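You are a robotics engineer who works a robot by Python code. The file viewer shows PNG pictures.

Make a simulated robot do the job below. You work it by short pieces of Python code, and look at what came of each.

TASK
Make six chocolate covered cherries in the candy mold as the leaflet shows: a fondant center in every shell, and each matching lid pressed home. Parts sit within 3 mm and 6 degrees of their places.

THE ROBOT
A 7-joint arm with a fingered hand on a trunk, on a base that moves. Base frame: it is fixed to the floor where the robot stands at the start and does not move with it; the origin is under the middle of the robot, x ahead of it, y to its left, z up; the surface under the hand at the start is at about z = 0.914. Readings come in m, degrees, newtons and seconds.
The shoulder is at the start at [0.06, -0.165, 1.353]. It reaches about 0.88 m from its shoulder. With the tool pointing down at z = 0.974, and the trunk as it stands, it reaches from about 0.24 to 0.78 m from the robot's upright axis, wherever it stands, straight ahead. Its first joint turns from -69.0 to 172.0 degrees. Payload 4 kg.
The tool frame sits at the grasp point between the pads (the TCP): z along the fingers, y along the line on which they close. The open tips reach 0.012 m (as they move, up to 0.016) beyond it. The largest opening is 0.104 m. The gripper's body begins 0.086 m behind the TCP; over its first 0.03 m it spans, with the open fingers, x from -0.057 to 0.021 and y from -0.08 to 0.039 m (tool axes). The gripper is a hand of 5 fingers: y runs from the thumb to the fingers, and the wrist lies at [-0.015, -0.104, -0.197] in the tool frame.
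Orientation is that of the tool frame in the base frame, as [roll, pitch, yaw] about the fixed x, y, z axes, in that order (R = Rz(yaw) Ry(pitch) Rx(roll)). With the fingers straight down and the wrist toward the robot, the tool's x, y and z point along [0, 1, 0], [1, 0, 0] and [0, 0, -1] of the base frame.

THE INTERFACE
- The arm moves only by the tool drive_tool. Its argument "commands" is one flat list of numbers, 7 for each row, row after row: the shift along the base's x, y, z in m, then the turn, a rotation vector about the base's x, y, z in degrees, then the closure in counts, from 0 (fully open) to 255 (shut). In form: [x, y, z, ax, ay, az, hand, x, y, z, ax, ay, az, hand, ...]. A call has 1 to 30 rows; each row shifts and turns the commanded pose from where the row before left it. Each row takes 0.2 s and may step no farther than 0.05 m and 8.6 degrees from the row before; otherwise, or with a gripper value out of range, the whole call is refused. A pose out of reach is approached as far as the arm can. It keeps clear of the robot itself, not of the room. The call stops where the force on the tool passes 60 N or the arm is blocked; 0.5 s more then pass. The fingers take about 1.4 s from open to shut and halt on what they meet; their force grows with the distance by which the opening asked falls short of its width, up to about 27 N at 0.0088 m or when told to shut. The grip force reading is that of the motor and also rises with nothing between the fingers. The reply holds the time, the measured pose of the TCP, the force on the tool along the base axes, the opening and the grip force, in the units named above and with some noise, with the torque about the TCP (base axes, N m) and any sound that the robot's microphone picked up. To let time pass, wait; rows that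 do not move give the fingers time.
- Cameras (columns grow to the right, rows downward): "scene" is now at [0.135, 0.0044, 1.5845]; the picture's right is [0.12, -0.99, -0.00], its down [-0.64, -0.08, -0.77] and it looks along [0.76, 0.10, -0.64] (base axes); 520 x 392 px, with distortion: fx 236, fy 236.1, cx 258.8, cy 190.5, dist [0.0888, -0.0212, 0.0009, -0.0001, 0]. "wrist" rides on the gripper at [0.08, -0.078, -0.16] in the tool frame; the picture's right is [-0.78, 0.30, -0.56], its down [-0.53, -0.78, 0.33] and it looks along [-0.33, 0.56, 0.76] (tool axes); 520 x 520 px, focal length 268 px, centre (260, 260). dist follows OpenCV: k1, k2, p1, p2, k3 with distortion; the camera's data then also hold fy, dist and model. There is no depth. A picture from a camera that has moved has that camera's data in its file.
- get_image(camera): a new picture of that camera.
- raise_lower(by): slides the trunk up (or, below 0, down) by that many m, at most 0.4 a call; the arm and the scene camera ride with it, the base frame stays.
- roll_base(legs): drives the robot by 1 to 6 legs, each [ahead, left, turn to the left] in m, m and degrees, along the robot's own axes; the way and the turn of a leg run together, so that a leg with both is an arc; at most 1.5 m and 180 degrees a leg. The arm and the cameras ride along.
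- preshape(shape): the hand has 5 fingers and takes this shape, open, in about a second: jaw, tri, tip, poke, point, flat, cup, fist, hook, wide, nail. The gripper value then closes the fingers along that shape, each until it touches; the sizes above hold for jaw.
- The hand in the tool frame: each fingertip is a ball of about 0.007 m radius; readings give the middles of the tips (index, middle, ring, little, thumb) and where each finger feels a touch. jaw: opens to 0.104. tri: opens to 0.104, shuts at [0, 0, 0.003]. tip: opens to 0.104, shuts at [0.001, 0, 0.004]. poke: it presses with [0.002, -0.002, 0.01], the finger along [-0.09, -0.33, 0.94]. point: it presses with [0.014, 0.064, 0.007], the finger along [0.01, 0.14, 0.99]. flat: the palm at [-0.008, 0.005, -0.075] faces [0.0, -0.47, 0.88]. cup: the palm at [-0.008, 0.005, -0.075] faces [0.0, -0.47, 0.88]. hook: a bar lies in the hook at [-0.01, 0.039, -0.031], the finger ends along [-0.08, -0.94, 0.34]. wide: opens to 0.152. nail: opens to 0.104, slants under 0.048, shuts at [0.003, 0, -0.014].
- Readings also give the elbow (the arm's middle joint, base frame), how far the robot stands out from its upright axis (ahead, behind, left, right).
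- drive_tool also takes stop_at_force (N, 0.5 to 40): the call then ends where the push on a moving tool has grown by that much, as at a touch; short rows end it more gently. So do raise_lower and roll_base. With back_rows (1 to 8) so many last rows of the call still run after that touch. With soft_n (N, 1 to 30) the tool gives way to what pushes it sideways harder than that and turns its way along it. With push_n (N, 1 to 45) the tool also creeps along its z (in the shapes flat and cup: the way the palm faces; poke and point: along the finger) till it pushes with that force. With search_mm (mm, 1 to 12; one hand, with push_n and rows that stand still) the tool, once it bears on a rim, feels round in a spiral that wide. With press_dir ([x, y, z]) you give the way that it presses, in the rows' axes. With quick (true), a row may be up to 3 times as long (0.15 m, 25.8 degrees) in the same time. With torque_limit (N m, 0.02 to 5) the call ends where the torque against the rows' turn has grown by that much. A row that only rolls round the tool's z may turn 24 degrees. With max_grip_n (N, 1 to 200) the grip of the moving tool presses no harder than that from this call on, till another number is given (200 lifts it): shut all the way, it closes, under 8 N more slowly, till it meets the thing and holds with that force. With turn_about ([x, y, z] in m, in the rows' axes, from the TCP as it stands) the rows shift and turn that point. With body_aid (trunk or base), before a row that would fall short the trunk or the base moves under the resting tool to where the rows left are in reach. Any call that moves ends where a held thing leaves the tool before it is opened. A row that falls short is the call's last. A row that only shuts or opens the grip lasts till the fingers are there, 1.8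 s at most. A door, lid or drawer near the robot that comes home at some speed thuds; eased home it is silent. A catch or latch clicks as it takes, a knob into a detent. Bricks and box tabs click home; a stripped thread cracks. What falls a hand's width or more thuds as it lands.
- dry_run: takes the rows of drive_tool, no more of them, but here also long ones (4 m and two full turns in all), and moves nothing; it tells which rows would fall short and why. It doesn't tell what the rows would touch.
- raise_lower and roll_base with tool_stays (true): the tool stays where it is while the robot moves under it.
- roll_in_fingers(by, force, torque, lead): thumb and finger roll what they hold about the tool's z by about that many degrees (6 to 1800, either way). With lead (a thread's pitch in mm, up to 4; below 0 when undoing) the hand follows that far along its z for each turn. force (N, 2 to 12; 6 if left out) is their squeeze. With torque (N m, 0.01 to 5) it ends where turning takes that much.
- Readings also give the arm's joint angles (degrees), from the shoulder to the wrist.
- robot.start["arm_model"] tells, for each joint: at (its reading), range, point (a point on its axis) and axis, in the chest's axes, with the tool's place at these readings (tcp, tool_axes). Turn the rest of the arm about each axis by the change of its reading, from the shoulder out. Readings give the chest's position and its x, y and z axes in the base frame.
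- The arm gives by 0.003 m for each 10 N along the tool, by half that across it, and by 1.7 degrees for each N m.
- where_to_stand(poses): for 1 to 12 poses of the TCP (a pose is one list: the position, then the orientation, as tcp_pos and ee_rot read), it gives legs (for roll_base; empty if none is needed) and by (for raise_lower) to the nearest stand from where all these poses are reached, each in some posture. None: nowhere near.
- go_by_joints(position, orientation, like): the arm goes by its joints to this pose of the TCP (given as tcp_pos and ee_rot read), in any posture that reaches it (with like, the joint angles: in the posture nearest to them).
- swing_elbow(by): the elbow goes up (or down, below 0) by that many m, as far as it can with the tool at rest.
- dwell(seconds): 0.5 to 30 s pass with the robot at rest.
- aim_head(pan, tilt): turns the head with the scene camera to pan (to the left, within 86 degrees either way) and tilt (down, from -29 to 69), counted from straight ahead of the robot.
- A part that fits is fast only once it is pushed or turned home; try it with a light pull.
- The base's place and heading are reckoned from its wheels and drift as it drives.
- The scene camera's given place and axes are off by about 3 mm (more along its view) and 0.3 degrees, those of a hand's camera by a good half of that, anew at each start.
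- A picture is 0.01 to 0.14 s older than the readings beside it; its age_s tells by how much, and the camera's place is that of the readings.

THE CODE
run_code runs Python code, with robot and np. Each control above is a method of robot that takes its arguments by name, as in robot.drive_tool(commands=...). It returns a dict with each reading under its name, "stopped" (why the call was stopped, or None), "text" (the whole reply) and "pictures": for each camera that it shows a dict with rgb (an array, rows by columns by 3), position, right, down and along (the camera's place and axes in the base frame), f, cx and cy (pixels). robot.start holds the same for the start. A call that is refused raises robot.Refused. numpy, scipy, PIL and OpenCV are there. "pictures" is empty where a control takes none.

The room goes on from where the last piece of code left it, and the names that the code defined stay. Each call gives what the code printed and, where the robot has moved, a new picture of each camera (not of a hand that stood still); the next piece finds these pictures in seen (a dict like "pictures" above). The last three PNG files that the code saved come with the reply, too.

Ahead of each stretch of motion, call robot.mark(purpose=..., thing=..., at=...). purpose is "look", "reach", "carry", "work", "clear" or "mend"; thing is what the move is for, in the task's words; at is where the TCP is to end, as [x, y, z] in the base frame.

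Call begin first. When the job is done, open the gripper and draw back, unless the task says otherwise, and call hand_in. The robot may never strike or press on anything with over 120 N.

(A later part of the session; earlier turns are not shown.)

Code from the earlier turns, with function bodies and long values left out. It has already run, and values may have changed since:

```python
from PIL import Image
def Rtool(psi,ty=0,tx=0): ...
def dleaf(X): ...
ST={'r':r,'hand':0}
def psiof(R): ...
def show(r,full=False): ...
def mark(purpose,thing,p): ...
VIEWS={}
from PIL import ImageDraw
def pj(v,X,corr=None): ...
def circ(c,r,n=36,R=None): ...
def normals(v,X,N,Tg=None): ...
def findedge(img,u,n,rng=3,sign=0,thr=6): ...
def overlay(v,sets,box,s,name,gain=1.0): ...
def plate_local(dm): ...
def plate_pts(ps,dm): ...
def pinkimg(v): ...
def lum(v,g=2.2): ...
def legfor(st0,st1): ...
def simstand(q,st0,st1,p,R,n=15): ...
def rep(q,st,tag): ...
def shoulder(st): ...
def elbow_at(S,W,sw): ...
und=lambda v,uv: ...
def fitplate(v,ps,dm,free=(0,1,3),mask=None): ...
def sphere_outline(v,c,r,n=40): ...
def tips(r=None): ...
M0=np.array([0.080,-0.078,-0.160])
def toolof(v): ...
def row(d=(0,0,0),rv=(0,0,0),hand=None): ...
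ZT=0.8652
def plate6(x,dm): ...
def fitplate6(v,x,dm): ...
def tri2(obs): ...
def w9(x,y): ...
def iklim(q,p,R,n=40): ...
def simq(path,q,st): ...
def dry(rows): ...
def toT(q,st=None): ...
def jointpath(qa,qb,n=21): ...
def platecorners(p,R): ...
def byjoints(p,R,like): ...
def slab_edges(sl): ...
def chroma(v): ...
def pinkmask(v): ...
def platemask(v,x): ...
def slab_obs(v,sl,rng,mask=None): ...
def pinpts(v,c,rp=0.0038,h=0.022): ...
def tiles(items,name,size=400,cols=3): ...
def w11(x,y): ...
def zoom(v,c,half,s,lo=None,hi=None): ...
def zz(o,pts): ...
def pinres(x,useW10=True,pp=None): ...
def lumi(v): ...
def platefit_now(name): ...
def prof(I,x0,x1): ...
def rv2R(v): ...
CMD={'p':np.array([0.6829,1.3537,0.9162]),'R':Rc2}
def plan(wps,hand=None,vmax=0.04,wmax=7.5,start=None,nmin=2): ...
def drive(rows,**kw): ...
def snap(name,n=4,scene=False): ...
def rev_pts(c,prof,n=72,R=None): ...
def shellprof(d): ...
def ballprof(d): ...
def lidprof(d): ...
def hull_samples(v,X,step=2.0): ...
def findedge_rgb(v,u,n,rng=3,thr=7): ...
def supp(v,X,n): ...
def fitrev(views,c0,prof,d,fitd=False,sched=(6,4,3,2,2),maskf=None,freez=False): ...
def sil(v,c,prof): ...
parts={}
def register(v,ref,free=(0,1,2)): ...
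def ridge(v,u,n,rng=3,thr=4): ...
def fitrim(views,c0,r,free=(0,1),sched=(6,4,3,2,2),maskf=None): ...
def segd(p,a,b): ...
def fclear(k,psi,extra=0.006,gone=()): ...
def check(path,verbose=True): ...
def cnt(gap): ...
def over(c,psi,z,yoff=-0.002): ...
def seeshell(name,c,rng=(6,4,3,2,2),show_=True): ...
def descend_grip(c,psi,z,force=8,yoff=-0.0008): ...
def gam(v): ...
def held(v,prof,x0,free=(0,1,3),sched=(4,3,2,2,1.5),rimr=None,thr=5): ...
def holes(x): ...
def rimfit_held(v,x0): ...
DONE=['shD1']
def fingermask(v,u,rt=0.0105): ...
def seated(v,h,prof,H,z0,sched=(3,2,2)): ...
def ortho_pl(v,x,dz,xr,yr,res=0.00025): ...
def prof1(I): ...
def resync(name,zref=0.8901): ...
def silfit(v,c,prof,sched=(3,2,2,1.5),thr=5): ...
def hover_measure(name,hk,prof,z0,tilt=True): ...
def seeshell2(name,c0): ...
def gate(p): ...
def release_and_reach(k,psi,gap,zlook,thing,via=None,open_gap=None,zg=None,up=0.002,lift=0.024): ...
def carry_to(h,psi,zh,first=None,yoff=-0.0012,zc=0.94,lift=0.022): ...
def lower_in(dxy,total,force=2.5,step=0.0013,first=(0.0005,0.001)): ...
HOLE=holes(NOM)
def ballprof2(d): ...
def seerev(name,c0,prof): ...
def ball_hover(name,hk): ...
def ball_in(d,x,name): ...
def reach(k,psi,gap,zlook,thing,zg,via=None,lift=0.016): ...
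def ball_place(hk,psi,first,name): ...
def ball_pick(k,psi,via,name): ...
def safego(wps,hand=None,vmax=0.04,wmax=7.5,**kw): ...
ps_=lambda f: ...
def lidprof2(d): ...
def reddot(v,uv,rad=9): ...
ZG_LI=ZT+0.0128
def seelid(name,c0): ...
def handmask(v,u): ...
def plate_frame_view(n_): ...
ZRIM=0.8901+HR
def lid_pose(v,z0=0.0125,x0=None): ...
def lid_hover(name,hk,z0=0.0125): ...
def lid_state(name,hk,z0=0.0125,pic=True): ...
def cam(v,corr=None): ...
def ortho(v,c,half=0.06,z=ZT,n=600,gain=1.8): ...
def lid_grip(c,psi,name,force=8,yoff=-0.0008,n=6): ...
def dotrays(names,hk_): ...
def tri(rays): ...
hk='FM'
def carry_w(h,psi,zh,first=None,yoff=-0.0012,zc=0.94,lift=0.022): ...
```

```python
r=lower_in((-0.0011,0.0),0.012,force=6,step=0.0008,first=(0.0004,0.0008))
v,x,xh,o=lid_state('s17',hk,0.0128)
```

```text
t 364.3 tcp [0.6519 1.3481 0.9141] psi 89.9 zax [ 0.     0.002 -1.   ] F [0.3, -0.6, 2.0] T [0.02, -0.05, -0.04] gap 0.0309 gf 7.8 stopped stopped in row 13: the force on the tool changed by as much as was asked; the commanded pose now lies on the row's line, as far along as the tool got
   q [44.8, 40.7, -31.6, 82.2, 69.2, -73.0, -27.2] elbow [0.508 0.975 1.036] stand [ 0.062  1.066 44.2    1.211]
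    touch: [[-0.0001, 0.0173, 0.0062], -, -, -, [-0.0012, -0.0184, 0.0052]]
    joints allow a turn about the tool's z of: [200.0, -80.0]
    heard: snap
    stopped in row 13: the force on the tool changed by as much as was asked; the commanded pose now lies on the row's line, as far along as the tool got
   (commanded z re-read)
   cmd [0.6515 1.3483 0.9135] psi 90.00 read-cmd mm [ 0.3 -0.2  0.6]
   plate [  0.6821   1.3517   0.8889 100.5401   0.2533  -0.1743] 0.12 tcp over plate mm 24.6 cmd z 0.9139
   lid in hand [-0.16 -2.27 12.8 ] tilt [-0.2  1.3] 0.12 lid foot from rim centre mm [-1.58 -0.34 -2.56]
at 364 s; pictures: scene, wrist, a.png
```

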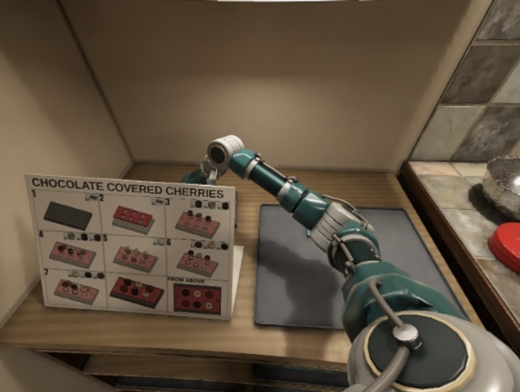

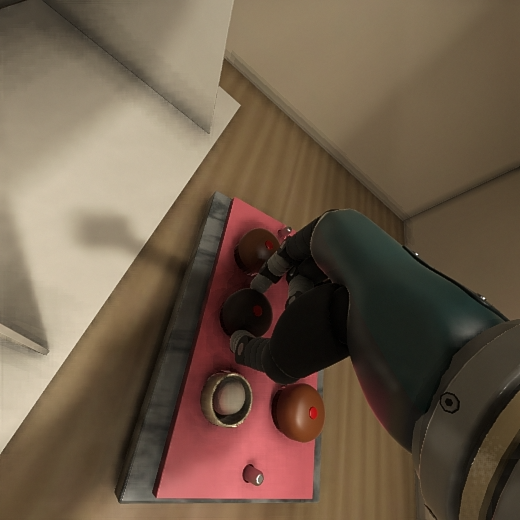

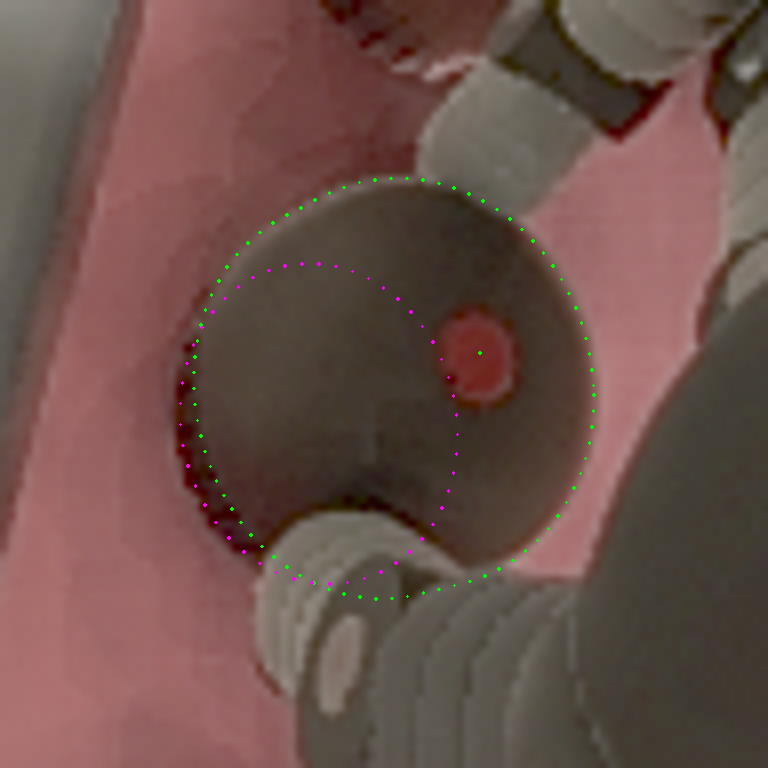

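```python
r=drive([row((0.0001,0,-0.0006))]*4+[row((0,0,-0.0006))]*6,stop_at_force=5)
v,x,xh,o=lid_state('s17b',hk,0.0128)
```

```text
t 366.7 tcp [0.6524 1.3483 0.9152] psi 89.9 zax [ 0.     0.002 -1.   ] F [0.3, -0.6, 3.3] T [0.01, -0.05, -0.01] gap 0.0312 gf 8.0 stopped stopped in row 9: the force on the tool changed by as much as was asked; the commanded pose now lies on the row's line, as far along as the tool got
   q [44.9, 40.6, -31.6, 82.0, 69.2, -73.0, -27.4] elbow [0.508 0.975 1.036] stand [ 0.061  1.066 44.2    1.211]
    touch: [[-0.0004, 0.0166, 0.0055], -, -, -, [-0.001, -0.0199, 0.0043]]
    joints allow a turn about the tool's z of: [200.0, -80.0]
    stopped in row 9: the force on the tool changed by as much as was asked; the commanded pose now lies on the row's line, as far along as the tool got
   (commanded z re-read)
   cmd [0.6519 1.3483 0.9142] psi 90.00 read-cmd mm [ 0.5 -0.   1. ]
   plate [  0.6818   1.3518   0.8896 100.4693   0.1257  -0.1019] 0.11 tcp over plate mm 24.6 cmd z 0.9132
   lid in hand [ 0.14 -2.28 12.82] tilt [ 0.3 -0.7] 0.17 lid foot from rim centre mm [-1.22 -0.59 -2.66]
at 367 s; pictures: scene, wrist, a.png
```

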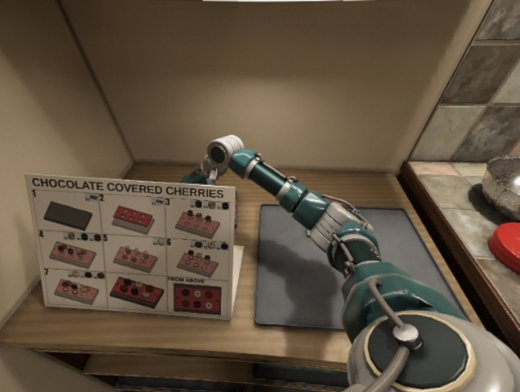

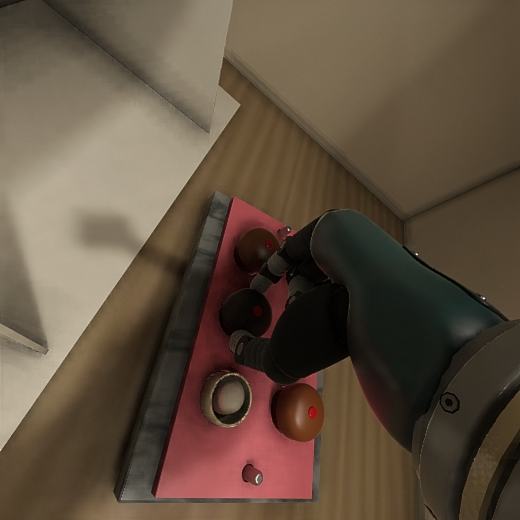

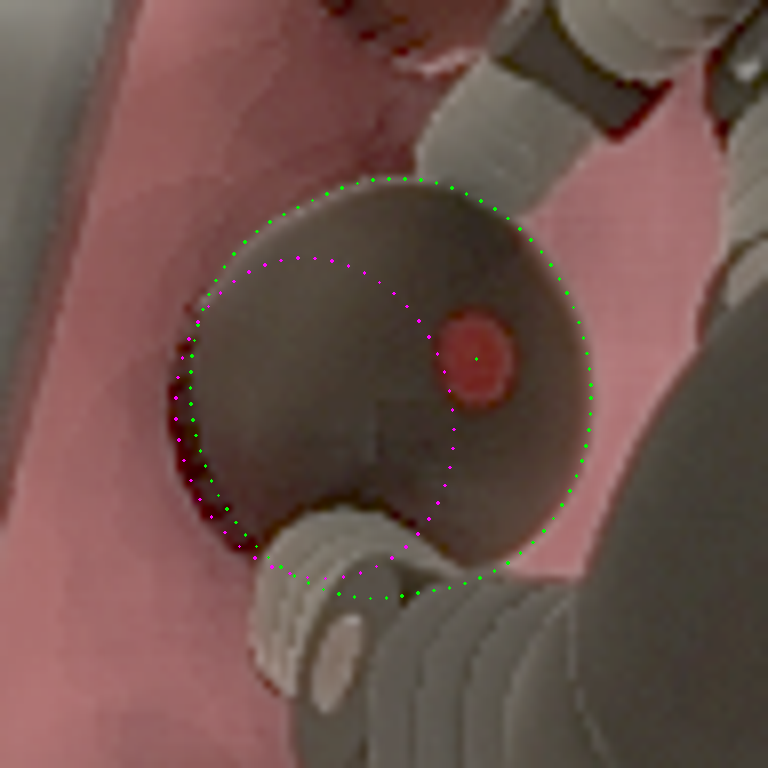

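```python
k='lidW1'; psi=58; parts[k]=np.array([0.7032,0.9748,ZT]); thing='white chocolate lid'
def away_w(p,ps0):
    g=gate(p); g[2]=max(g[2],p[2]+0.028)
    return [(p+[0,0,0.020],None),((0.675,1.28,g[2]-0.002),Rtool(0.97*ps0+0.03*psi)),(g,Rtool(0.85*ps0+0.15*psi)),((0.697,1.06,0.928),Rtool(0.35*ps0+0.65*psi)),over(parts[k],psi,ZT+0.044,-0.0008)]
rows,path=plan(away_w(CMD['p']+[0,-0.0012,0.0015],90),vmax=0.042); hc,cc,ac,qs=check(path); assert max(q[1] for q in qs)<78.5 and cc>0.016 and dry(rows).startswith('every')
mark('clear','dark chocolate lid',CMD['p']+[0,0,0.03]); og=cnt(0.043)
r=drive([row((0,0,0.0012),hand=og),row((0,-0.0006,0),hand=og),row((0,-0.0006,0.0003),hand=og)]); print(r['fingertips'][0],r['fingertips'][4])
mark('reach',thing,np.r_[parts[k][:2],ZG_LI]); ST['thing']=thing
r=safego(away_w(CMD['p'].copy(),90),hand=[og]+[cnt(0.046)]*4,vmax=0.042)
v,c=seelid('g18',parts[k]); print(c)
im,dr,f=ortho(v,c[:2],0.06,n=700)
d_=np.array([np.cos(np.radians(psi)),np.sin(np.radians(psi))])
for s in (1,-1):
    q_=c[:2]+s*d_*(0.0235+0.007); a,b=f(*q_); rr=0.007/0.12*700; dr.ellipse([a-rr,b-rr,a+rr,b+rr],outline='red')
im.save('b.png')
```

```text
check: n 13 hand 0.121 cam 0.022 arm-axis 0.092 elbow zmin 1.04 q end [-35.  63.  41.  96.  86. -62. -29.] q2max 78
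t 367.7 tcp [0.6532 1.3471 0.9155] psi 89.9 zax [-0. -0. -1.] F [0.9, -0.7, -0.4] T [0.0, 0.02, 0.01] gap 0.0421 gf 0.0 stopped None
   q [44.7, 40.8, -31.5, 82.3, 69.3, -73.2, -27.3] elbow [0.503 0.976 1.037] stand [ 0.062  1.066 44.2    1.211]
    joints allow a turn about the tool's z of: [200.0, -80.0]
   cmd [0.6519 1.3471 0.9147] psi 90.00 read-cmd mm [ 1.3 -0.   0.8]
[0.0011, 0.028, 0.0039] [-0.0005, -0.0291, 0.0034]
check: n 13 hand 0.121 cam 0.022 arm-axis 0.092 elbow zmin 1.04 q end [-35.  63.  41.  96.  86. -62. -29.] q2max 78
t 371.0 tcp [0.7048 0.9733 0.912 ] psi 58.0 zax [ 0.003  0.002 -1.   ] F [-0.8, -0.4, -0.4] T [-0.03, -0.01, -0.03] gap 0.047 gf 0.0 stopped None
   q [-31.2, 61.0, 40.5, 97.1, 82.7, -64.7, -28.3] elbow [0.38  0.725 1.069] stand [ 0.061  1.064 44.2    1.211]
    joints allow a turn about the tool's z of: [180.0, -150.0]
   cmd [0.7036 0.9755 0.9092] psi 58.00 read-cmd mm [ 1.2 -2.1  2.8]
   now [-31.  61.  40.  97.  83. -65. -28.] elb [0.38 0.73 1.07] sw 68 clear 0.336
found [0.7012 0.9755 0.8652] 0.19 91 moved mm [-2.   0.7  0. ]
by dot [0.7005 0.9755] [-0.7 -0. ]
[0.7009 0.9755 0.8652]
at 371 s; pictures: scene, wrist, a.png, b.png
```

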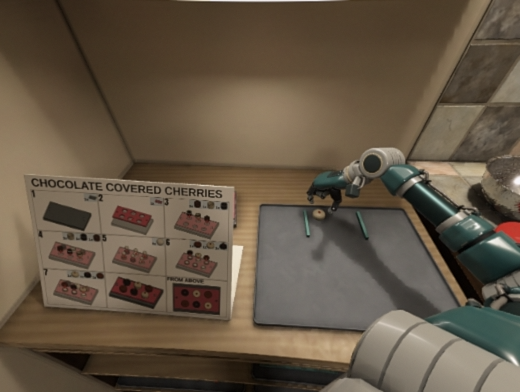

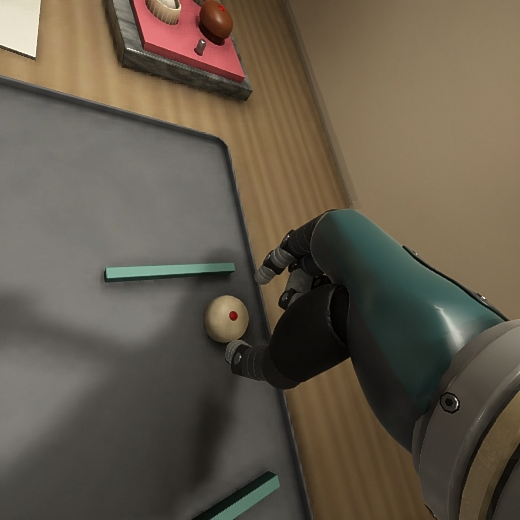

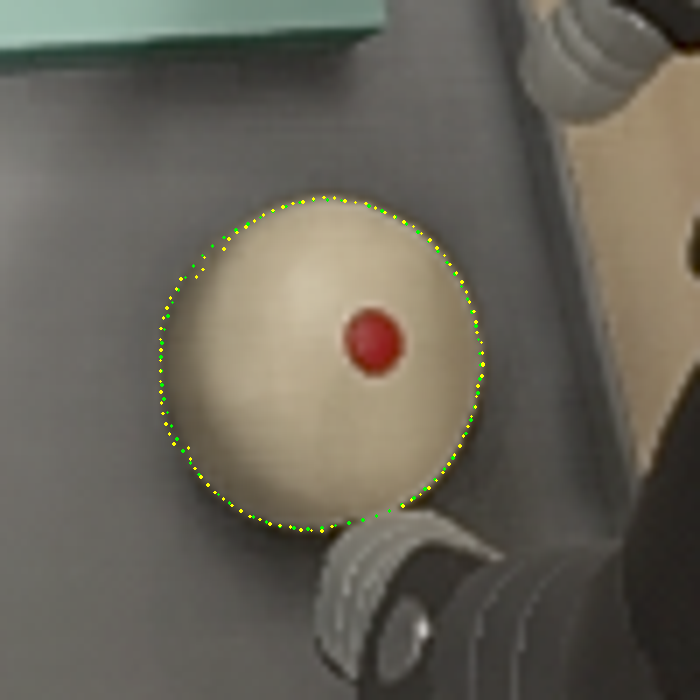

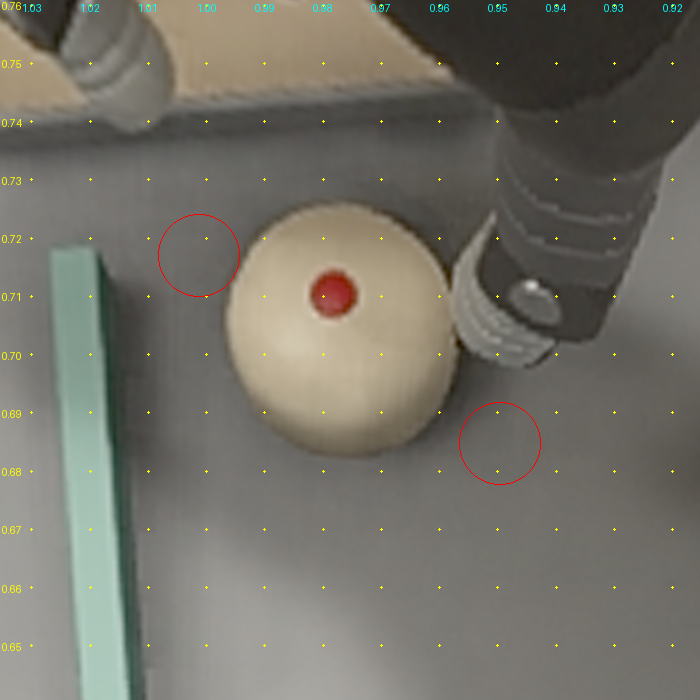

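```python
r,x1=lid_grip(c+[0.001,-0.0002,0],psi,'g18b',n=7); DONE.append(k)
```

```text
t 374.0 tcp [0.702  0.9756 0.8759] psi 58.0 zax [ 0.004  0.004 -1.   ] F [0.8, 0.2, 1.5] T [-0.02, -0.07, 0.01] gap 0.0472 gf 0.1 stopped None
   q [-31.0, 59.9, 35.9, 95.4, 82.2, -60.2, -30.3] elbow [0.375 0.727 1.063] stand [ 0.062  1.064 44.2    1.212]
    touch: [[0.004, 0.0339, 0.0119], -, -, -, -]
    joints allow a turn about the tool's z of: [180.0, -150.0]
   cmd [0.7023 0.976  0.8747] psi 58.00 read-cmd mm [-0.3 -0.4  1.2]
t 375.5 tcp [0.7024 0.9758 0.8759] psi 58.0 zax [ 0.004  0.004 -1.   ] F [0.1, -1.4, 0.4] T [-0.02, -0.01, 0.0] gap 0.0337 gf 4.4 stopped None
   q [-30.9, 59.9, 35.8, 95.4, 82.2, -60.2, -30.2] elbow [0.375 0.727 1.063] stand [ 0.062  1.063 44.2    1.212]
    mean force: [0.5, 0.1, 0.95]
    touch: [[-0.0013, 0.0183, 0.004], -, -, -, [-0.0005, -0.0186, 0.0032]]
    joints allow a turn about the tool's z of: [180.0, -150.0]
   cmd [0.7023 0.976  0.8757] psi 58.00 read-cmd mm [ 0.1 -0.1  0.2]
[[0.0004, 0.0227, 0.0042], [-0.0089, -0.0046, -0.0493], [-0.0249, -0.0074, -0.0576], [-0.0362, -0.0075, -0.0647], [-0.0002, -0.0248, 0.0033]]
in hand [-1.9  -0.71 11.7 ] [-2.8 -1.7] 0.11
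at 375 s; pictures: scene, wrist, a.png
```

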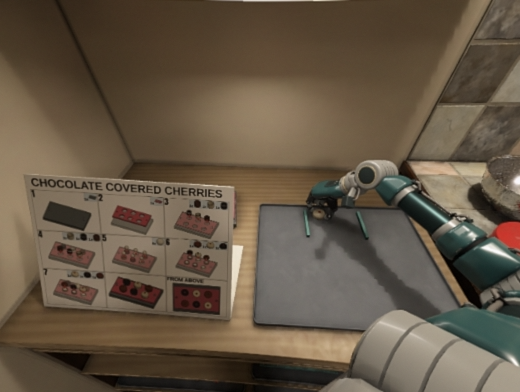

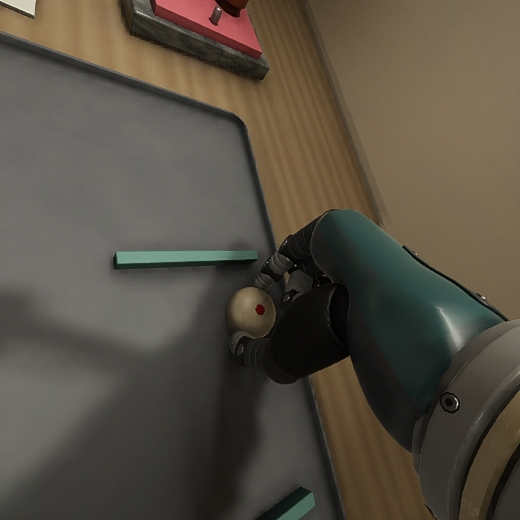

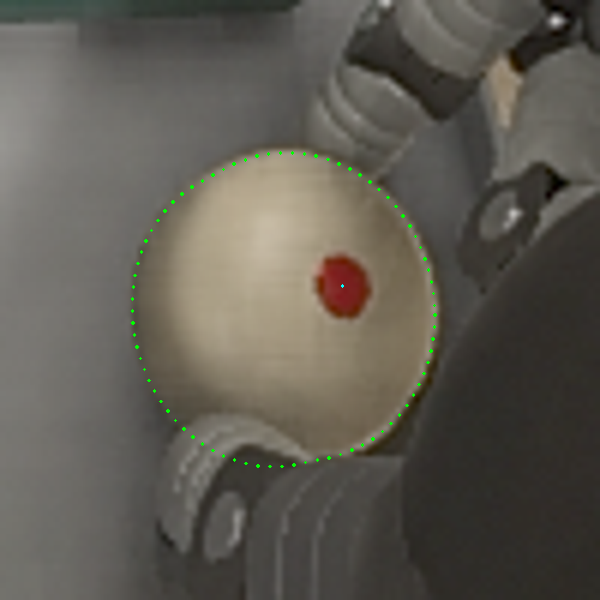

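```python
hk='FR'; h=HOLE[hk]; p=CMD['p'].copy(); best=None
for pp in (80,84,88):
  for via in [[((0.70,1.02,0.925),60),((0.69,1.19,0.941),pp-4)],[((0.712,1.03,0.925),58),((0.70,1.19,0.941),pp-3)]]:
    tgt,R=over(h,pp,ZRIM+0.018,-0.001); tgt[:2]-=R[:2,0]*(-0.001)
    w=[(p+[0,0,0.022],None)]+[(a,Rtool(b)) for a,b in via]+[(np.r_[tgt[:2]-[0,0.012],0.938],R),(tgt,R)]
    rows,path=plan(w,vmax=0.035); hc,cc,ac,qs=check(path); dd=dry(rows)
    if max(q[1] for q in qs)<78 and dd.startswith('every row') and hc>0.012 and cc>0.018 and ac>0.062 and qs[-1][0]>20: best=w; break
  if best: break
assert best is not None; print(pp)
r=drive([row(hand=255)])
assert r['gripper_force']>6.5
mark('carry','white chocolate lid',np.r_[h[:2],ZRIM+0.006])
r=safego(best,vmax=0.035)
v,x,xh,d=lid_hover('h18',hk,0.0115)
```

```text
check: n 13 hand 0.115 cam 0.017 arm-axis 0.112 elbow zmin 1.05 q end [ 39.  50. -30.  90.  70. -69. -17.] q2max 80
check: n 14 hand 0.115 cam 0.017 arm-axis 0.112 elbow zmin 1.05 q end [ 39.  50. -30.  90.  70. -69. -17.] q2max 79
check: n 13 hand 0.120 cam 0.021 arm-axis 0.117 elbow zmin 1.05 q end [ 40.  50. -30.  89.  73. -70. -22.] q2max 79
check: n 14 hand 0.120 cam 0.021 arm-axis 0.117 elbow zmin 1.05 q end [ 40.  50. -30.  89.  72. -70. -22.] q2max 79
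check: n 13 hand 0.124 cam 0.026 arm-axis 0.121 elbow zmin 1.05 q end [ 40.  49. -30.  87.  75. -71. -28.] q2max 79
check: n 14 hand 0.124 cam 0.026 arm-axis 0.121 elbow zmin 1.05 q end [ 40.  49. -30.  87.  75. -71. -28.] q2max 79
Traceback (most recent call last):
  File "code135", line 9, in <module>
    assert best is not None; print(pp)
           ^^^^^^^^^^^^^^^^
AssertionError
at 375 s; pictures: scene, wrist
```

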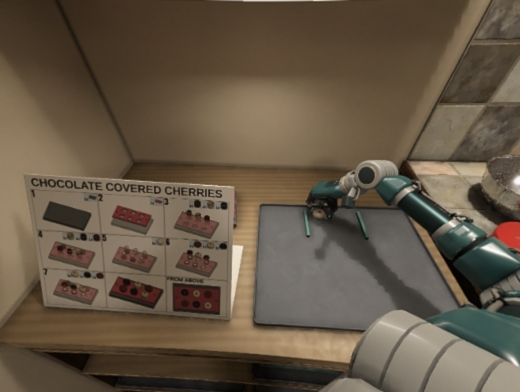

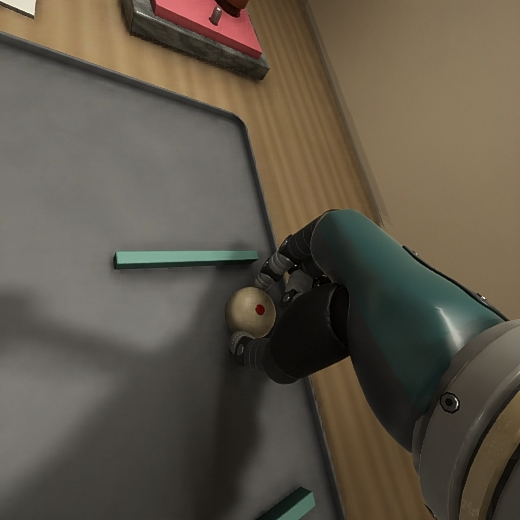

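```python
pp=85; tgt,R=over(h,pp,ZRIM+0.018,-0.001); tgt[:2]-=R[:2,0]*(-0.001); res=[]
for D1 in (0.68,0.70,0.72):
  for z1 in (0.905,0.92):
    for ps1 in (58,70,80):
      for zg_ in (0.928,0.938):
        w=[(p+[0,0,0.020],None),((D1,1.06,z1),Rtool(ps1)),((0.69,1.19,zg_),Rtool(pp-2)),(np.r_[tgt[:2]-[0,0.014],0.934],R),(tgt,R)]
        rows,path=plan(w,vmax=0.035); hc,cc,ac,qs=check(path,False); res.append((max(q[1] for q in qs),cc,ac,len(rows),qs[-1][0],D1,z1,ps1,zg_))
for t in sorted(res)[:14]: print(np.round(t,3))
```

```text
[72.565  0.024  0.118 16.    39.04   0.72   0.905 80.     0.928]
[72.583  0.024  0.118 16.    39.061  0.72   0.905 80.     0.938]
[72.591  0.024  0.118 16.    39.01   0.7    0.905 80.     0.928]
[72.631  0.024  0.118 16.    39.035  0.7    0.905 80.     0.938]
[72.954  0.025  0.118 15.    38.943  0.72   0.905 70.     0.928]
[72.973  0.024  0.118 15.    38.958  0.72   0.905 70.     0.938]
[73.079  0.025  0.118 14.    39.105  0.7    0.905 70.     0.928]
[73.218  0.024  0.118 16.    39.159  0.68   0.905 80.     0.928]
[73.34   0.024  0.118 14.    39.127  0.7    0.905 70.     0.938]
[73.401  0.025  0.118 15.    39.206  0.68   0.905 70.     0.928]
[73.444  0.024  0.118 16.    39.195  0.68   0.905 80.     0.938]
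[73.809  0.025  0.117 15.    38.859  0.72   0.905 58.     0.928]
[73.863  0.024  0.118 15.    39.244  0.68   0.905 70.     0.938]
[73.963  0.024  0.118 15.    38.874  0.72   0.905 58.     0.938]
at 375 s; pictures: none, as the robot has not moved
```

```python
w=[(p+[0,0,0.020],None),((0.70,1.06,0.908),Rtool(70)),((0.69,1.19,0.938),Rtool(pp-2)),(np.r_[tgt[:2]-[0,0.014],0.936],R),(tgt,R)]
r=drive([row(hand=255)])
assert r['gripper_force']>6.5
mark('carry','white chocolate lid',np.r_[h[:2],ZRIM+0.006])
r=safego(w,vmax=0.035)
v,x,xh,d=lid_hover('h18',hk,0.0115)
```

```text
t 376.0 tcp [0.7022 0.9758 0.8759] psi 58.0 zax [ 0.004  0.004 -1.   ] F [-0.3, -0.2, -0.4] T [0.04, -0.02, 0.0] gap 0.0344 gf 3.2 stopped None
   q [-30.9, 60.0, 35.8, 95.4, 82.2, -60.2, -30.2] elbow [0.375 0.727 1.063] stand [ 0.062  1.063 44.2    1.212]
    mean force: [-0.07, 0.41, 0.19]
    touch: [[-0.001, 0.0199, 0.0046], -, -, -, [-0.0008, -0.0188, 0.0034]]
    joints allow a turn about the tool's z of: [180.0, -150.0]
   cmd [0.7023 0.976  0.8757] psi 58.00 read-cmd mm [-0.1 -0.2  0.2]
Traceback (most recent call last):
  File "code137", line 3, in <module>
    assert r['gripper_force']>6.5
           ^^^^^^^^^^^^^^^^^^^^^^
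AssertionError
at 376 s; pictures: scene, wrist
```

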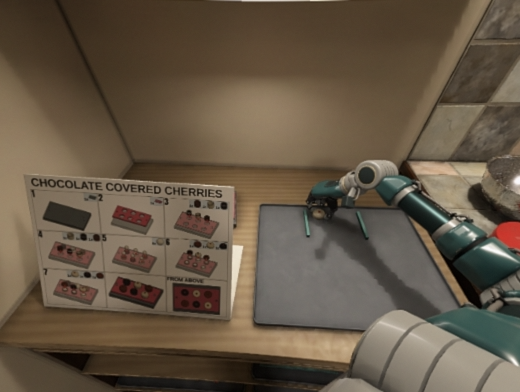

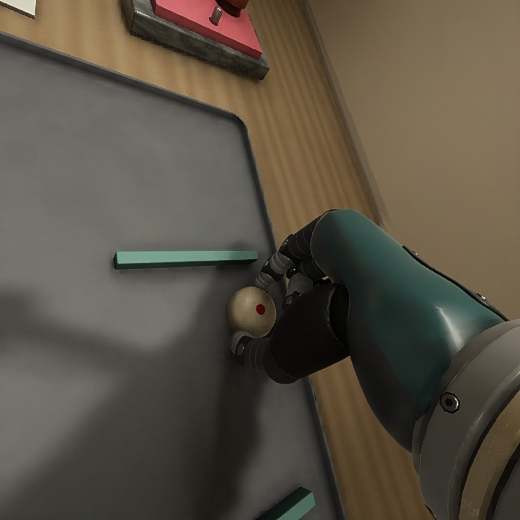

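```python
v=snap('g18c',5); x1,ch,Ro,e,ee,b=lid_pose(v,0.0112); print('in hand',(x1[:3]*1000).round(2),x1[3:].round(1),'%.2f'%e, ST['r']['fingertips'])
x0_=lid_pose(VIEWS['g18b'],0.0112)[0]; print('before',(x0_[:3]*1000).round(2),x0_[3:].round(1))
items=[]
for nm in ('g14b','g15b','g16b','g17b','g18b','g18c'):
    items.append((VIEWS[nm],[],np.array([255,312]),50,1.8))
tiles(items,'a.png',450,3)
```

```text
in hand [-1.91 -0.51 11.2 ] [-2.6 -1.5] 0.11 [[-0.0001, 0.0245, 0.0038], [-0.0091, -0.0033, -0.0548], [-0.0252, -0.0066, -0.062], [-0.0367, -0.0072, -0.0666], [-0.0002, -0.0248, 0.0033]]
before [-1.66 -0.95 11.2 ] [-2.9 -1.8]
at 376 s; pictures: a.png
```

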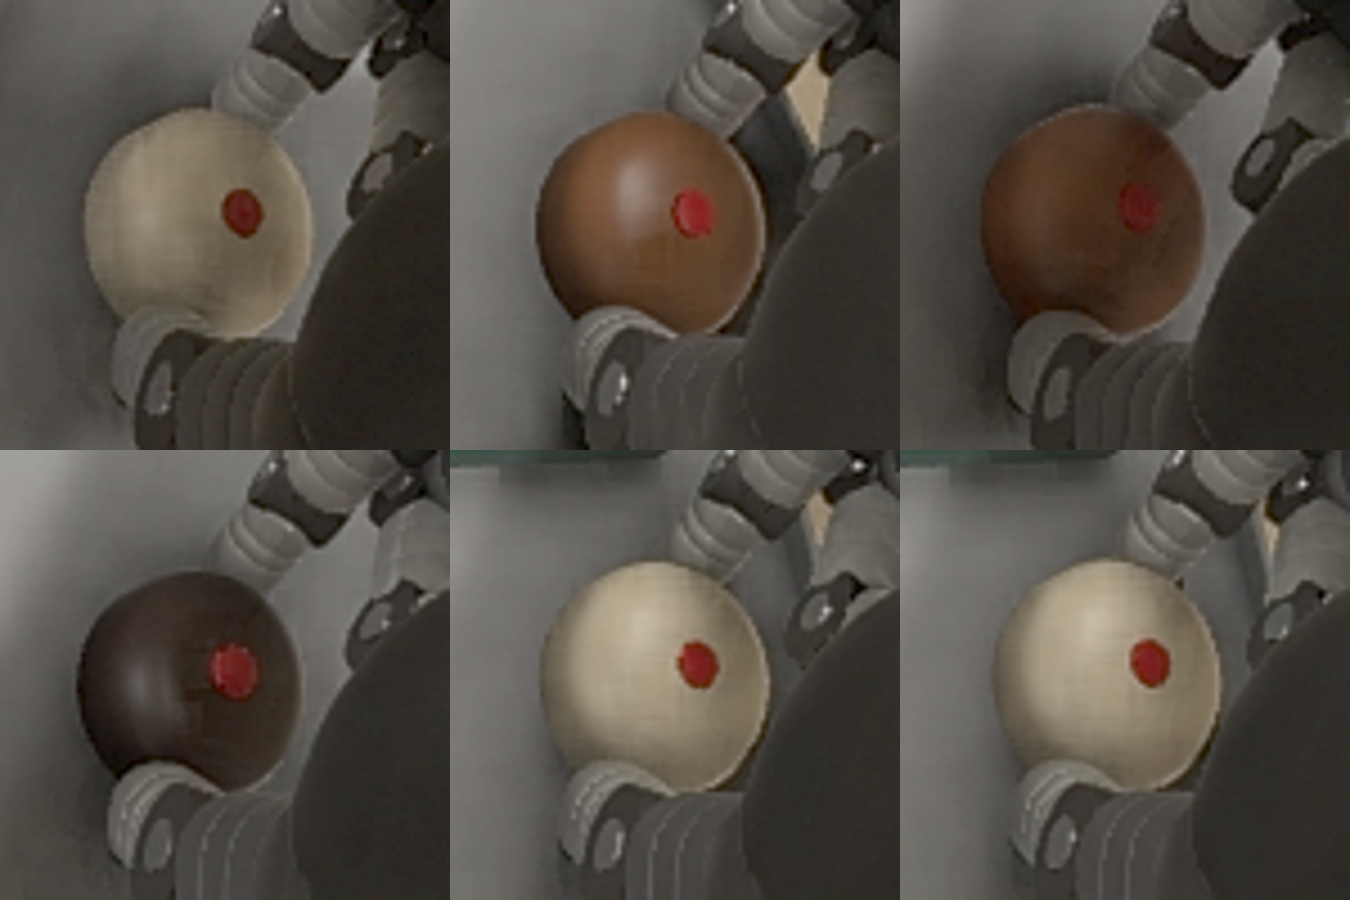

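```python
mark('mend','white chocolate lid',CMD['p']+[0.0017,-0.001,0])
sh_=CMD['R']@np.array([-0.002,0.0002,0]); og=cnt(0.043)
r=drive([row((0,0,0.0005),hand=og),row(sh_*0.7,hand=og),row(sh_*0.3,hand=og)])
r=drive([row(hand=255)]*3,max_grip_n=8); print(r['fingertips'])
v=snap('g18d',4); x1,ch,Ro,e,ee,b=lid_pose(v,0.0116); print('in hand',(x1[:3]*1000).round(2),x1[3:].round(1),'%.2f'%e)
```

```text
t 377.7 tcp [0.704  0.975  0.8765] psi 58.0 zax [ 0.004  0.004 -1.   ] F [-0.9, 0.1, -0.1] T [-0.02, 0.01, -0.02] gap 0.0433 gf 0.0 stopped None
   q [-30.7, 60.1, 35.8, 95.1, 82.4, -60.3, -30.4] elbow [0.377 0.728 1.066] stand [ 0.062  1.064 44.2    1.212]
    joints allow a turn about the tool's z of: [180.0, -150.0]
   cmd [0.7041 0.9751 0.8762] psi 58.00 read-cmd mm [-0.1 -0.1  0.3]
t 379.3 tcp [0.704  0.975  0.8768] psi 58.0 zax [ 0.003  0.002 -1.   ] F [0.7, 0.0, 0.8] T [-0.03, 0.01, -0.03] gap 0.0323 gf 8.2 stopped None
   q [-30.7, 60.2, 35.8, 95.1, 82.4, -60.3, -30.4] elbow [0.377 0.728 1.066] stand [ 0.062  1.064 44.2    1.212]
    mean force: [0.03, -0.08, 0.46]
    touch: [[0.0005, 0.0182, 0.0043], -, -, -, [-0.0008, -0.0183, 0.0038]]
    joints allow a turn about the tool's z of: [180.0, -150.0]
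   cmd [0.7041 0.9751 0.8762] psi 58.00 read-cmd mm [-0.1 -0.1  0.6]
[[0.0, 0.0229, 0.0038], [-0.0092, -0.0039, -0.0562], [-0.024, -0.0072, -0.063], [-0.0361, -0.0064, -0.0673], [0.0011, -0.0253, 0.0027]]
in hand [ 0.52 -0.67 11.6 ] [-3.  -2.3] 0.12
at 379 s; pictures: scene, wrist
```

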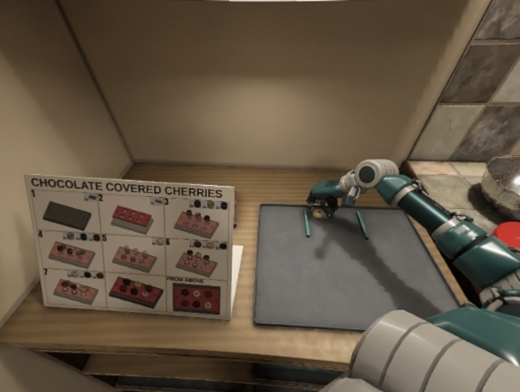

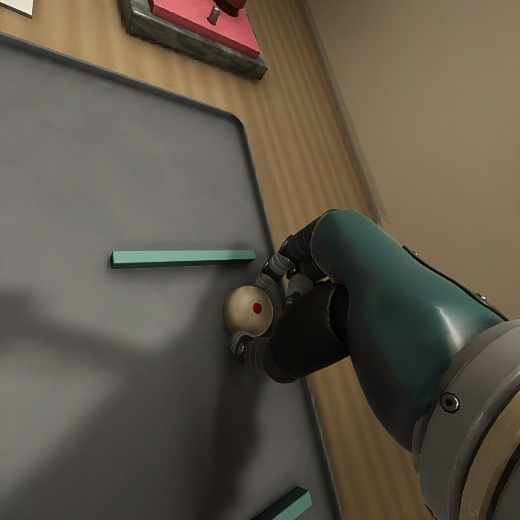

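```python
p=CMD['p'].copy(); tgt,R=over(h,pp,ZRIM+0.018,-0.0005)
w=[(p+[0,0,0.020],None),((0.70,1.06,0.908),Rtool(70)),((0.69,1.19,0.938),Rtool(pp-2)),(np.r_[tgt[:2]-[0,0.014],0.936],R),(tgt,R)]
mark('carry','white chocolate lid',np.r_[h[:2],ZRIM+0.006])
r=safego(w,vmax=0.035)
v,x,xh,d=lid_hover('h18',hk,0.012)
```

```text
check: n 15 hand 0.123 cam 0.024 arm-axis 0.119 elbow zmin 1.05 q end [ 39.  49. -28.  88.  72. -71. -24.] q2max 74
t 382.7 tcp [0.6649 1.2923 0.9226] psi 85.1 zax [-0.005  0.007 -1.   ] F [0.5, -0.6, 0.4] T [-0.01, 0.0, 0.0] gap 0.0316 gf 7.7 stopped None
   q [38.8, 48.2, -26.5, 88.5, 71.7, -72.5, -24.2] elbow [0.504 0.926 1.04 ] stand [ 0.063  1.065 44.2    1.212]
    touch: [[0.0004, 0.0185, 0.0038], -, -, -, [-0.001, -0.0192, 0.0049]]
    joints allow a turn about the tool's z of: [110.0, -140.0]
   cmd [0.6637 1.2925 0.9226] psi 85.00 read-cmd mm [ 1.3 -0.2 -0. ]
   now [ 39.  48. -26.  88.  72. -72. -24.] elb [0.5  0.93 1.04] sw 55 clear 0.116
plate [  0.6815   1.3514   0.8895 100.3244  -0.0531  -0.115 ] 0.10 105 diff [-0.6 -0.7 -0.6]
lid in hand [ 0.61 -1.07 12.02] tilt [-1.2 -1.9] 0.17 bias 0.19 offset to rim mm [-0.26 -0.92 -6.57]
at 383 s; pictures: scene, wrist, a.png
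```

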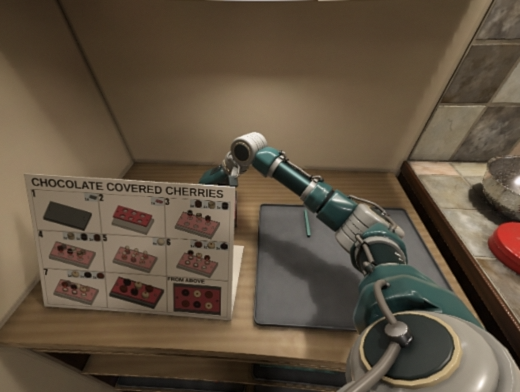

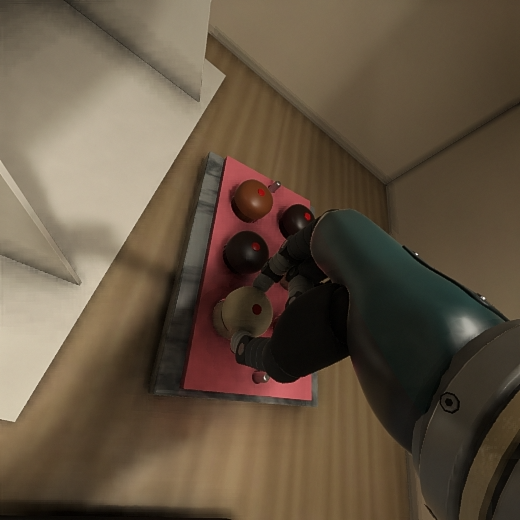

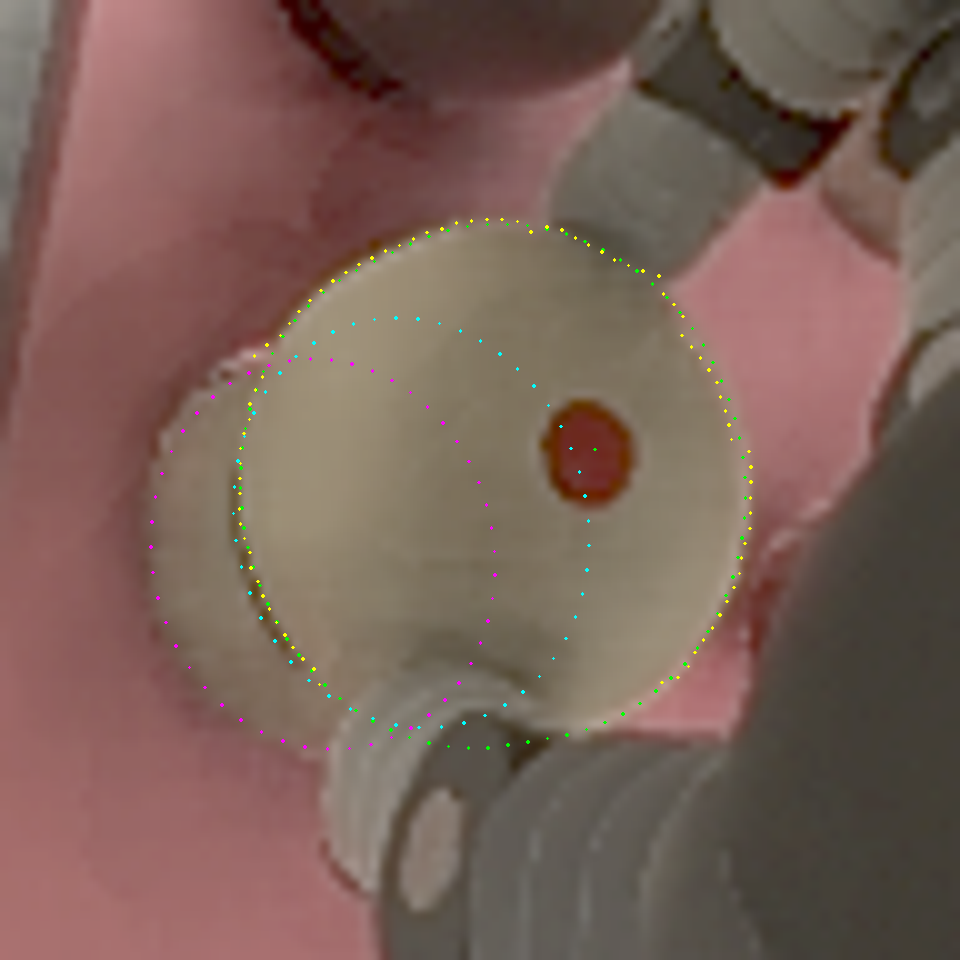

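```python
mark('work','white chocolate lid',np.r_[HOLE[hk][:2],ZRIM+0.006])
r=drive([row((-0.0005,-0.0008,-0.002)),row((-0.0002,-0.0003,-0.0018)),row((0,0,-0.0007))],stop_at_force=2.5)
v,x,xh,d=lid_hover('h18b',hk,0.012)
```

```text
t 383.7 tcp [0.6643 1.2908 0.9173] psi 85.2 zax [-0.003  0.    -1.   ] F [-0.7, 0.4, -0.1] T [-0.02, 0.01, 0.01] gap 0.0316 gf 8.3 stopped None
   q [38.3, 48.2, -26.7, 88.5, 71.4, -72.2, -24.3] elbow [0.501 0.92  1.038] stand [ 0.063  1.065 44.2    1.212]
    touch: [[0.0008, 0.0178, 0.0041], -, -, -, [-0.0005, -0.0186, 0.0051]]
    joints allow a turn about the tool's z of: [110.0, -140.0]
   cmd [0.663  1.2914 0.9181] psi 85.00 read-cmd mm [ 1.3 -0.6 -0.8]
plate [  0.6814   1.3514   0.8899 100.3768  -0.1268  -0.1722] 0.09 108 diff [-0.7 -0.7 -0.2]
lid in hand [ 0.68 -1.19 12.02] tilt [-1.  -1.5] 0.17 bias 0.20 offset to rim mm [ 0.51  0.39 -1.62]
at 384 s; pictures: scene, wrist, a.png
```

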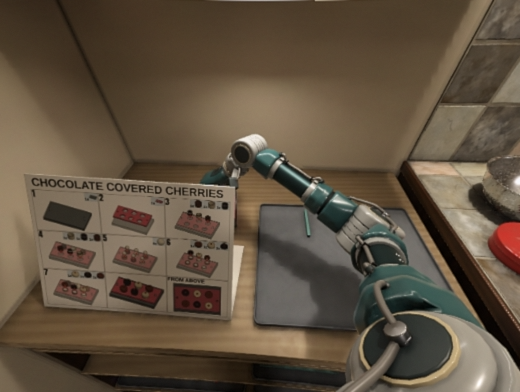

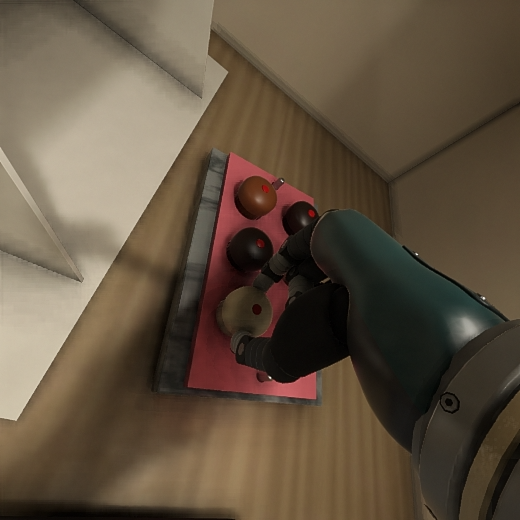

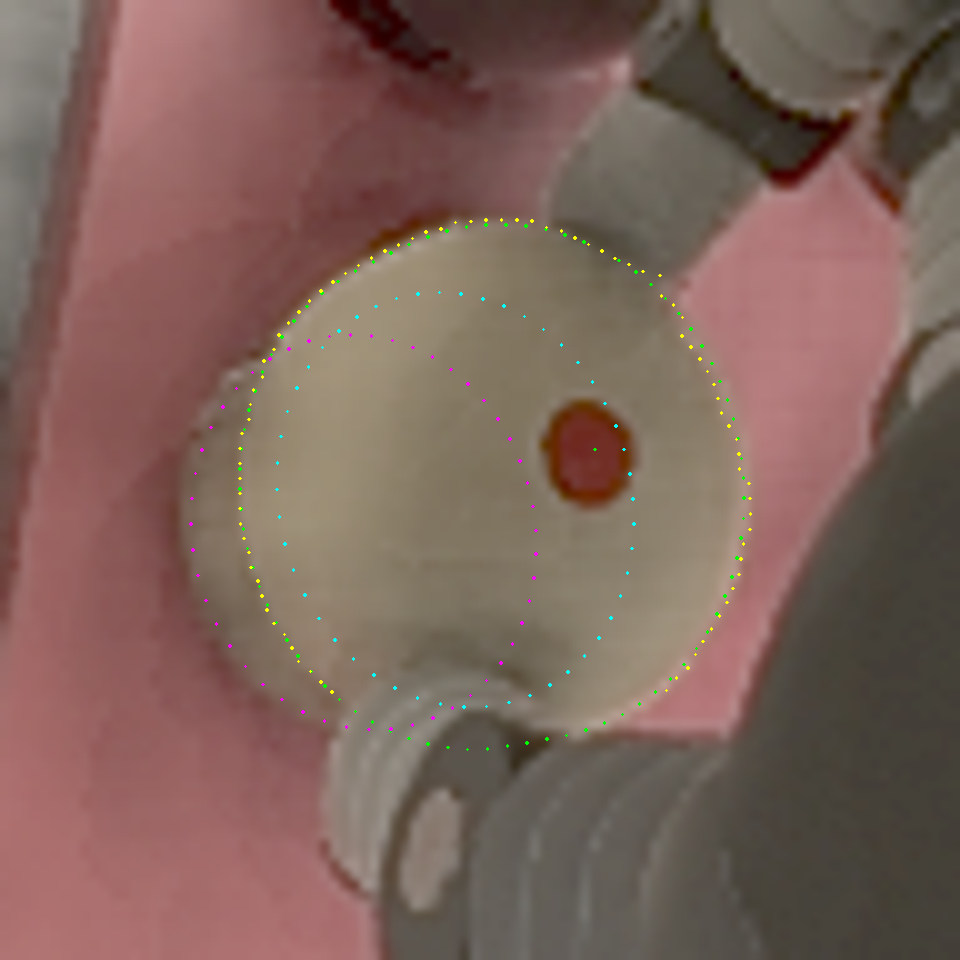

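```python
r=lower_in((0.0,0.0001),0.012,force=6,step=0.0008,first=(0.0008,0.0008))
v,x,xh,o=lid_state('s18',hk,0.012)
```

```text
t 387.0 tcp [0.6636 1.2922 0.9134] psi 85.2 zax [-0.003  0.    -1.   ] F [0.4, 0.3, 2.4] T [-0.01, 0.04, -0.01] gap 0.0319 gf 8.1 stopped stopped in row 14: the force on the tool changed by as much as was asked; the commanded pose now lies on the row's line, as far along as the tool got
   q [38.0, 47.9, -26.8, 88.0, 71.2, -71.7, -24.7] elbow [0.498 0.925 1.038] stand [ 0.062  1.065 44.2    1.212]
    touch: [[0.0004, 0.0184, 0.0037], -, -, -, [0.0, -0.0191, 0.0041]]
    joints allow a turn about the tool's z of: [110.0, -140.0]
    heard: snap
    stopped in row 14: the force on the tool changed by as much as was asked; the commanded pose now lies on the row's line, as far along as the tool got
   (commanded z re-read)
   cmd [0.663  1.2915 0.9127] psi 85.00 read-cmd mm [0.7 0.7 0.7]
   plate [  0.681    1.3513   0.8903 100.3561   0.0807  -0.0652] 0.13 tcp over plate mm 22.4 cmd z 0.9114
   lid in hand [ 0.72 -0.99 12.03] tilt [-0.6 -0.4] 0.26 lid foot from rim centre mm [-0.17  0.06 -4.05]
at 387 s; pictures: scene, wrist, a.png
```

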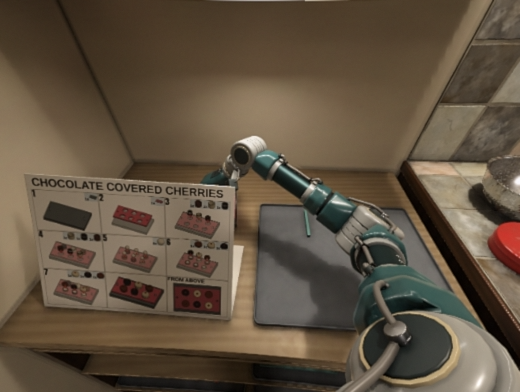

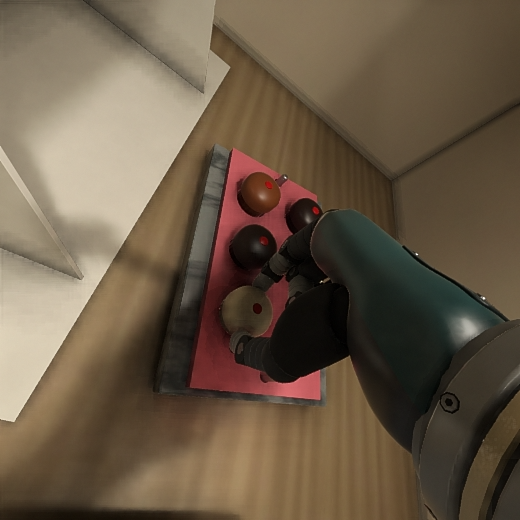

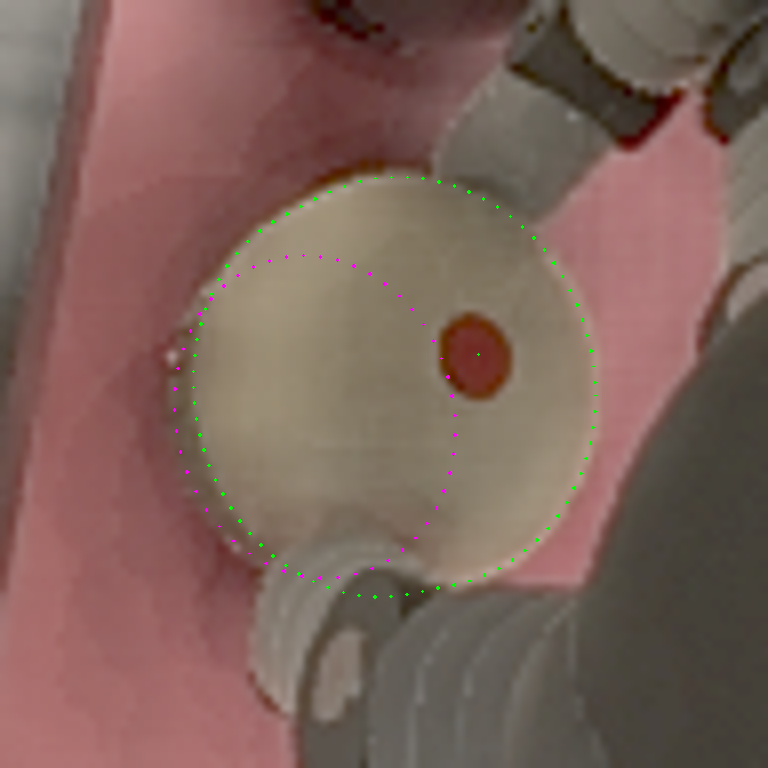

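```python
for hk_,names in [('FL',['s16','h17','h17b','s17','s17b','h18','h18b','s18']),('FM',['s17b','h18','h18b','s18']),('BR',['s15b','h17','h17b','s17','s17b']),('FR',['s18'])]:
    rays=dotrays(names,hk_); print(hk_,[(n,(b[:2]*1000).round(1).tolist()) for a,u,b,n in rays])
    if len(rays)>1: X_,e_=tri(rays); print('   ',(X_*1000).round(2),np.round(e_,2))
v0=VIEWS['s18']; im=Image.fromarray(np.asarray(v0['rgb']).astype(np.uint8)); dr=ImageDraw.Draw(im)
for (pp_,ps_),col in zip([(((0.69,1.15,0.96)),80),((0.69,1.12,0.98),80),((0.70,1.16,0.95),75),((0.70,1.17,0.99),75)],['lime','cyan','yellow','magenta']):
    vv={k_:v0[k_] for k_ in ('f','cx','cy')}; vv['_p']=np.array(pp_); vv['_Rt']=Rtool(ps_)
    for hh in HOLE.values():
        a,b=pj(vv,hh+[0,0,0.02])[0]; dr.ellipse([a-12,b-12,a+12,b+12],outline=col)
im.save('a.png')
```

```text
FL [('s16', [2.4, -0.5]), ('h17', [2.8, -0.6]), ('h17b', [3.1, -0.6]), ('s17', [2.4, -0.9]), ('s17b', [2.1, -0.8]), ('h18', [1.8, -0.7]), ('h18b', [2.0, -0.5]), ('s18', [1.9, -0.6])]
    [ 3.21 -1.27 25.89] [0.3  0.29 0.57 0.24 0.29 0.22 0.08 0.07]
FM [('s17b', [0.6, -0.3]), ('h18', [0.3, -0.8]), ('h18b', [0.1, -0.9]), ('s18', [0.0, -0.9])]
    [ 1.39 -1.84 25.1 ] [0.4  0.12 0.19 0.22]
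BR [('s15b', [0.0, 0.3]), ('h17', [0.1, -0.4]), ('h17b', [0.1, -0.6]), ('s17', [0.1, -0.5]), ('s17b', [-0.2, -0.3])]
    [-0.03  0.54 27.94] [0.42 0.14 0.26 0.1  0.16]
FR [('s18', [-0.3, -0.1])]
at 387 s; pictures: a.png
```

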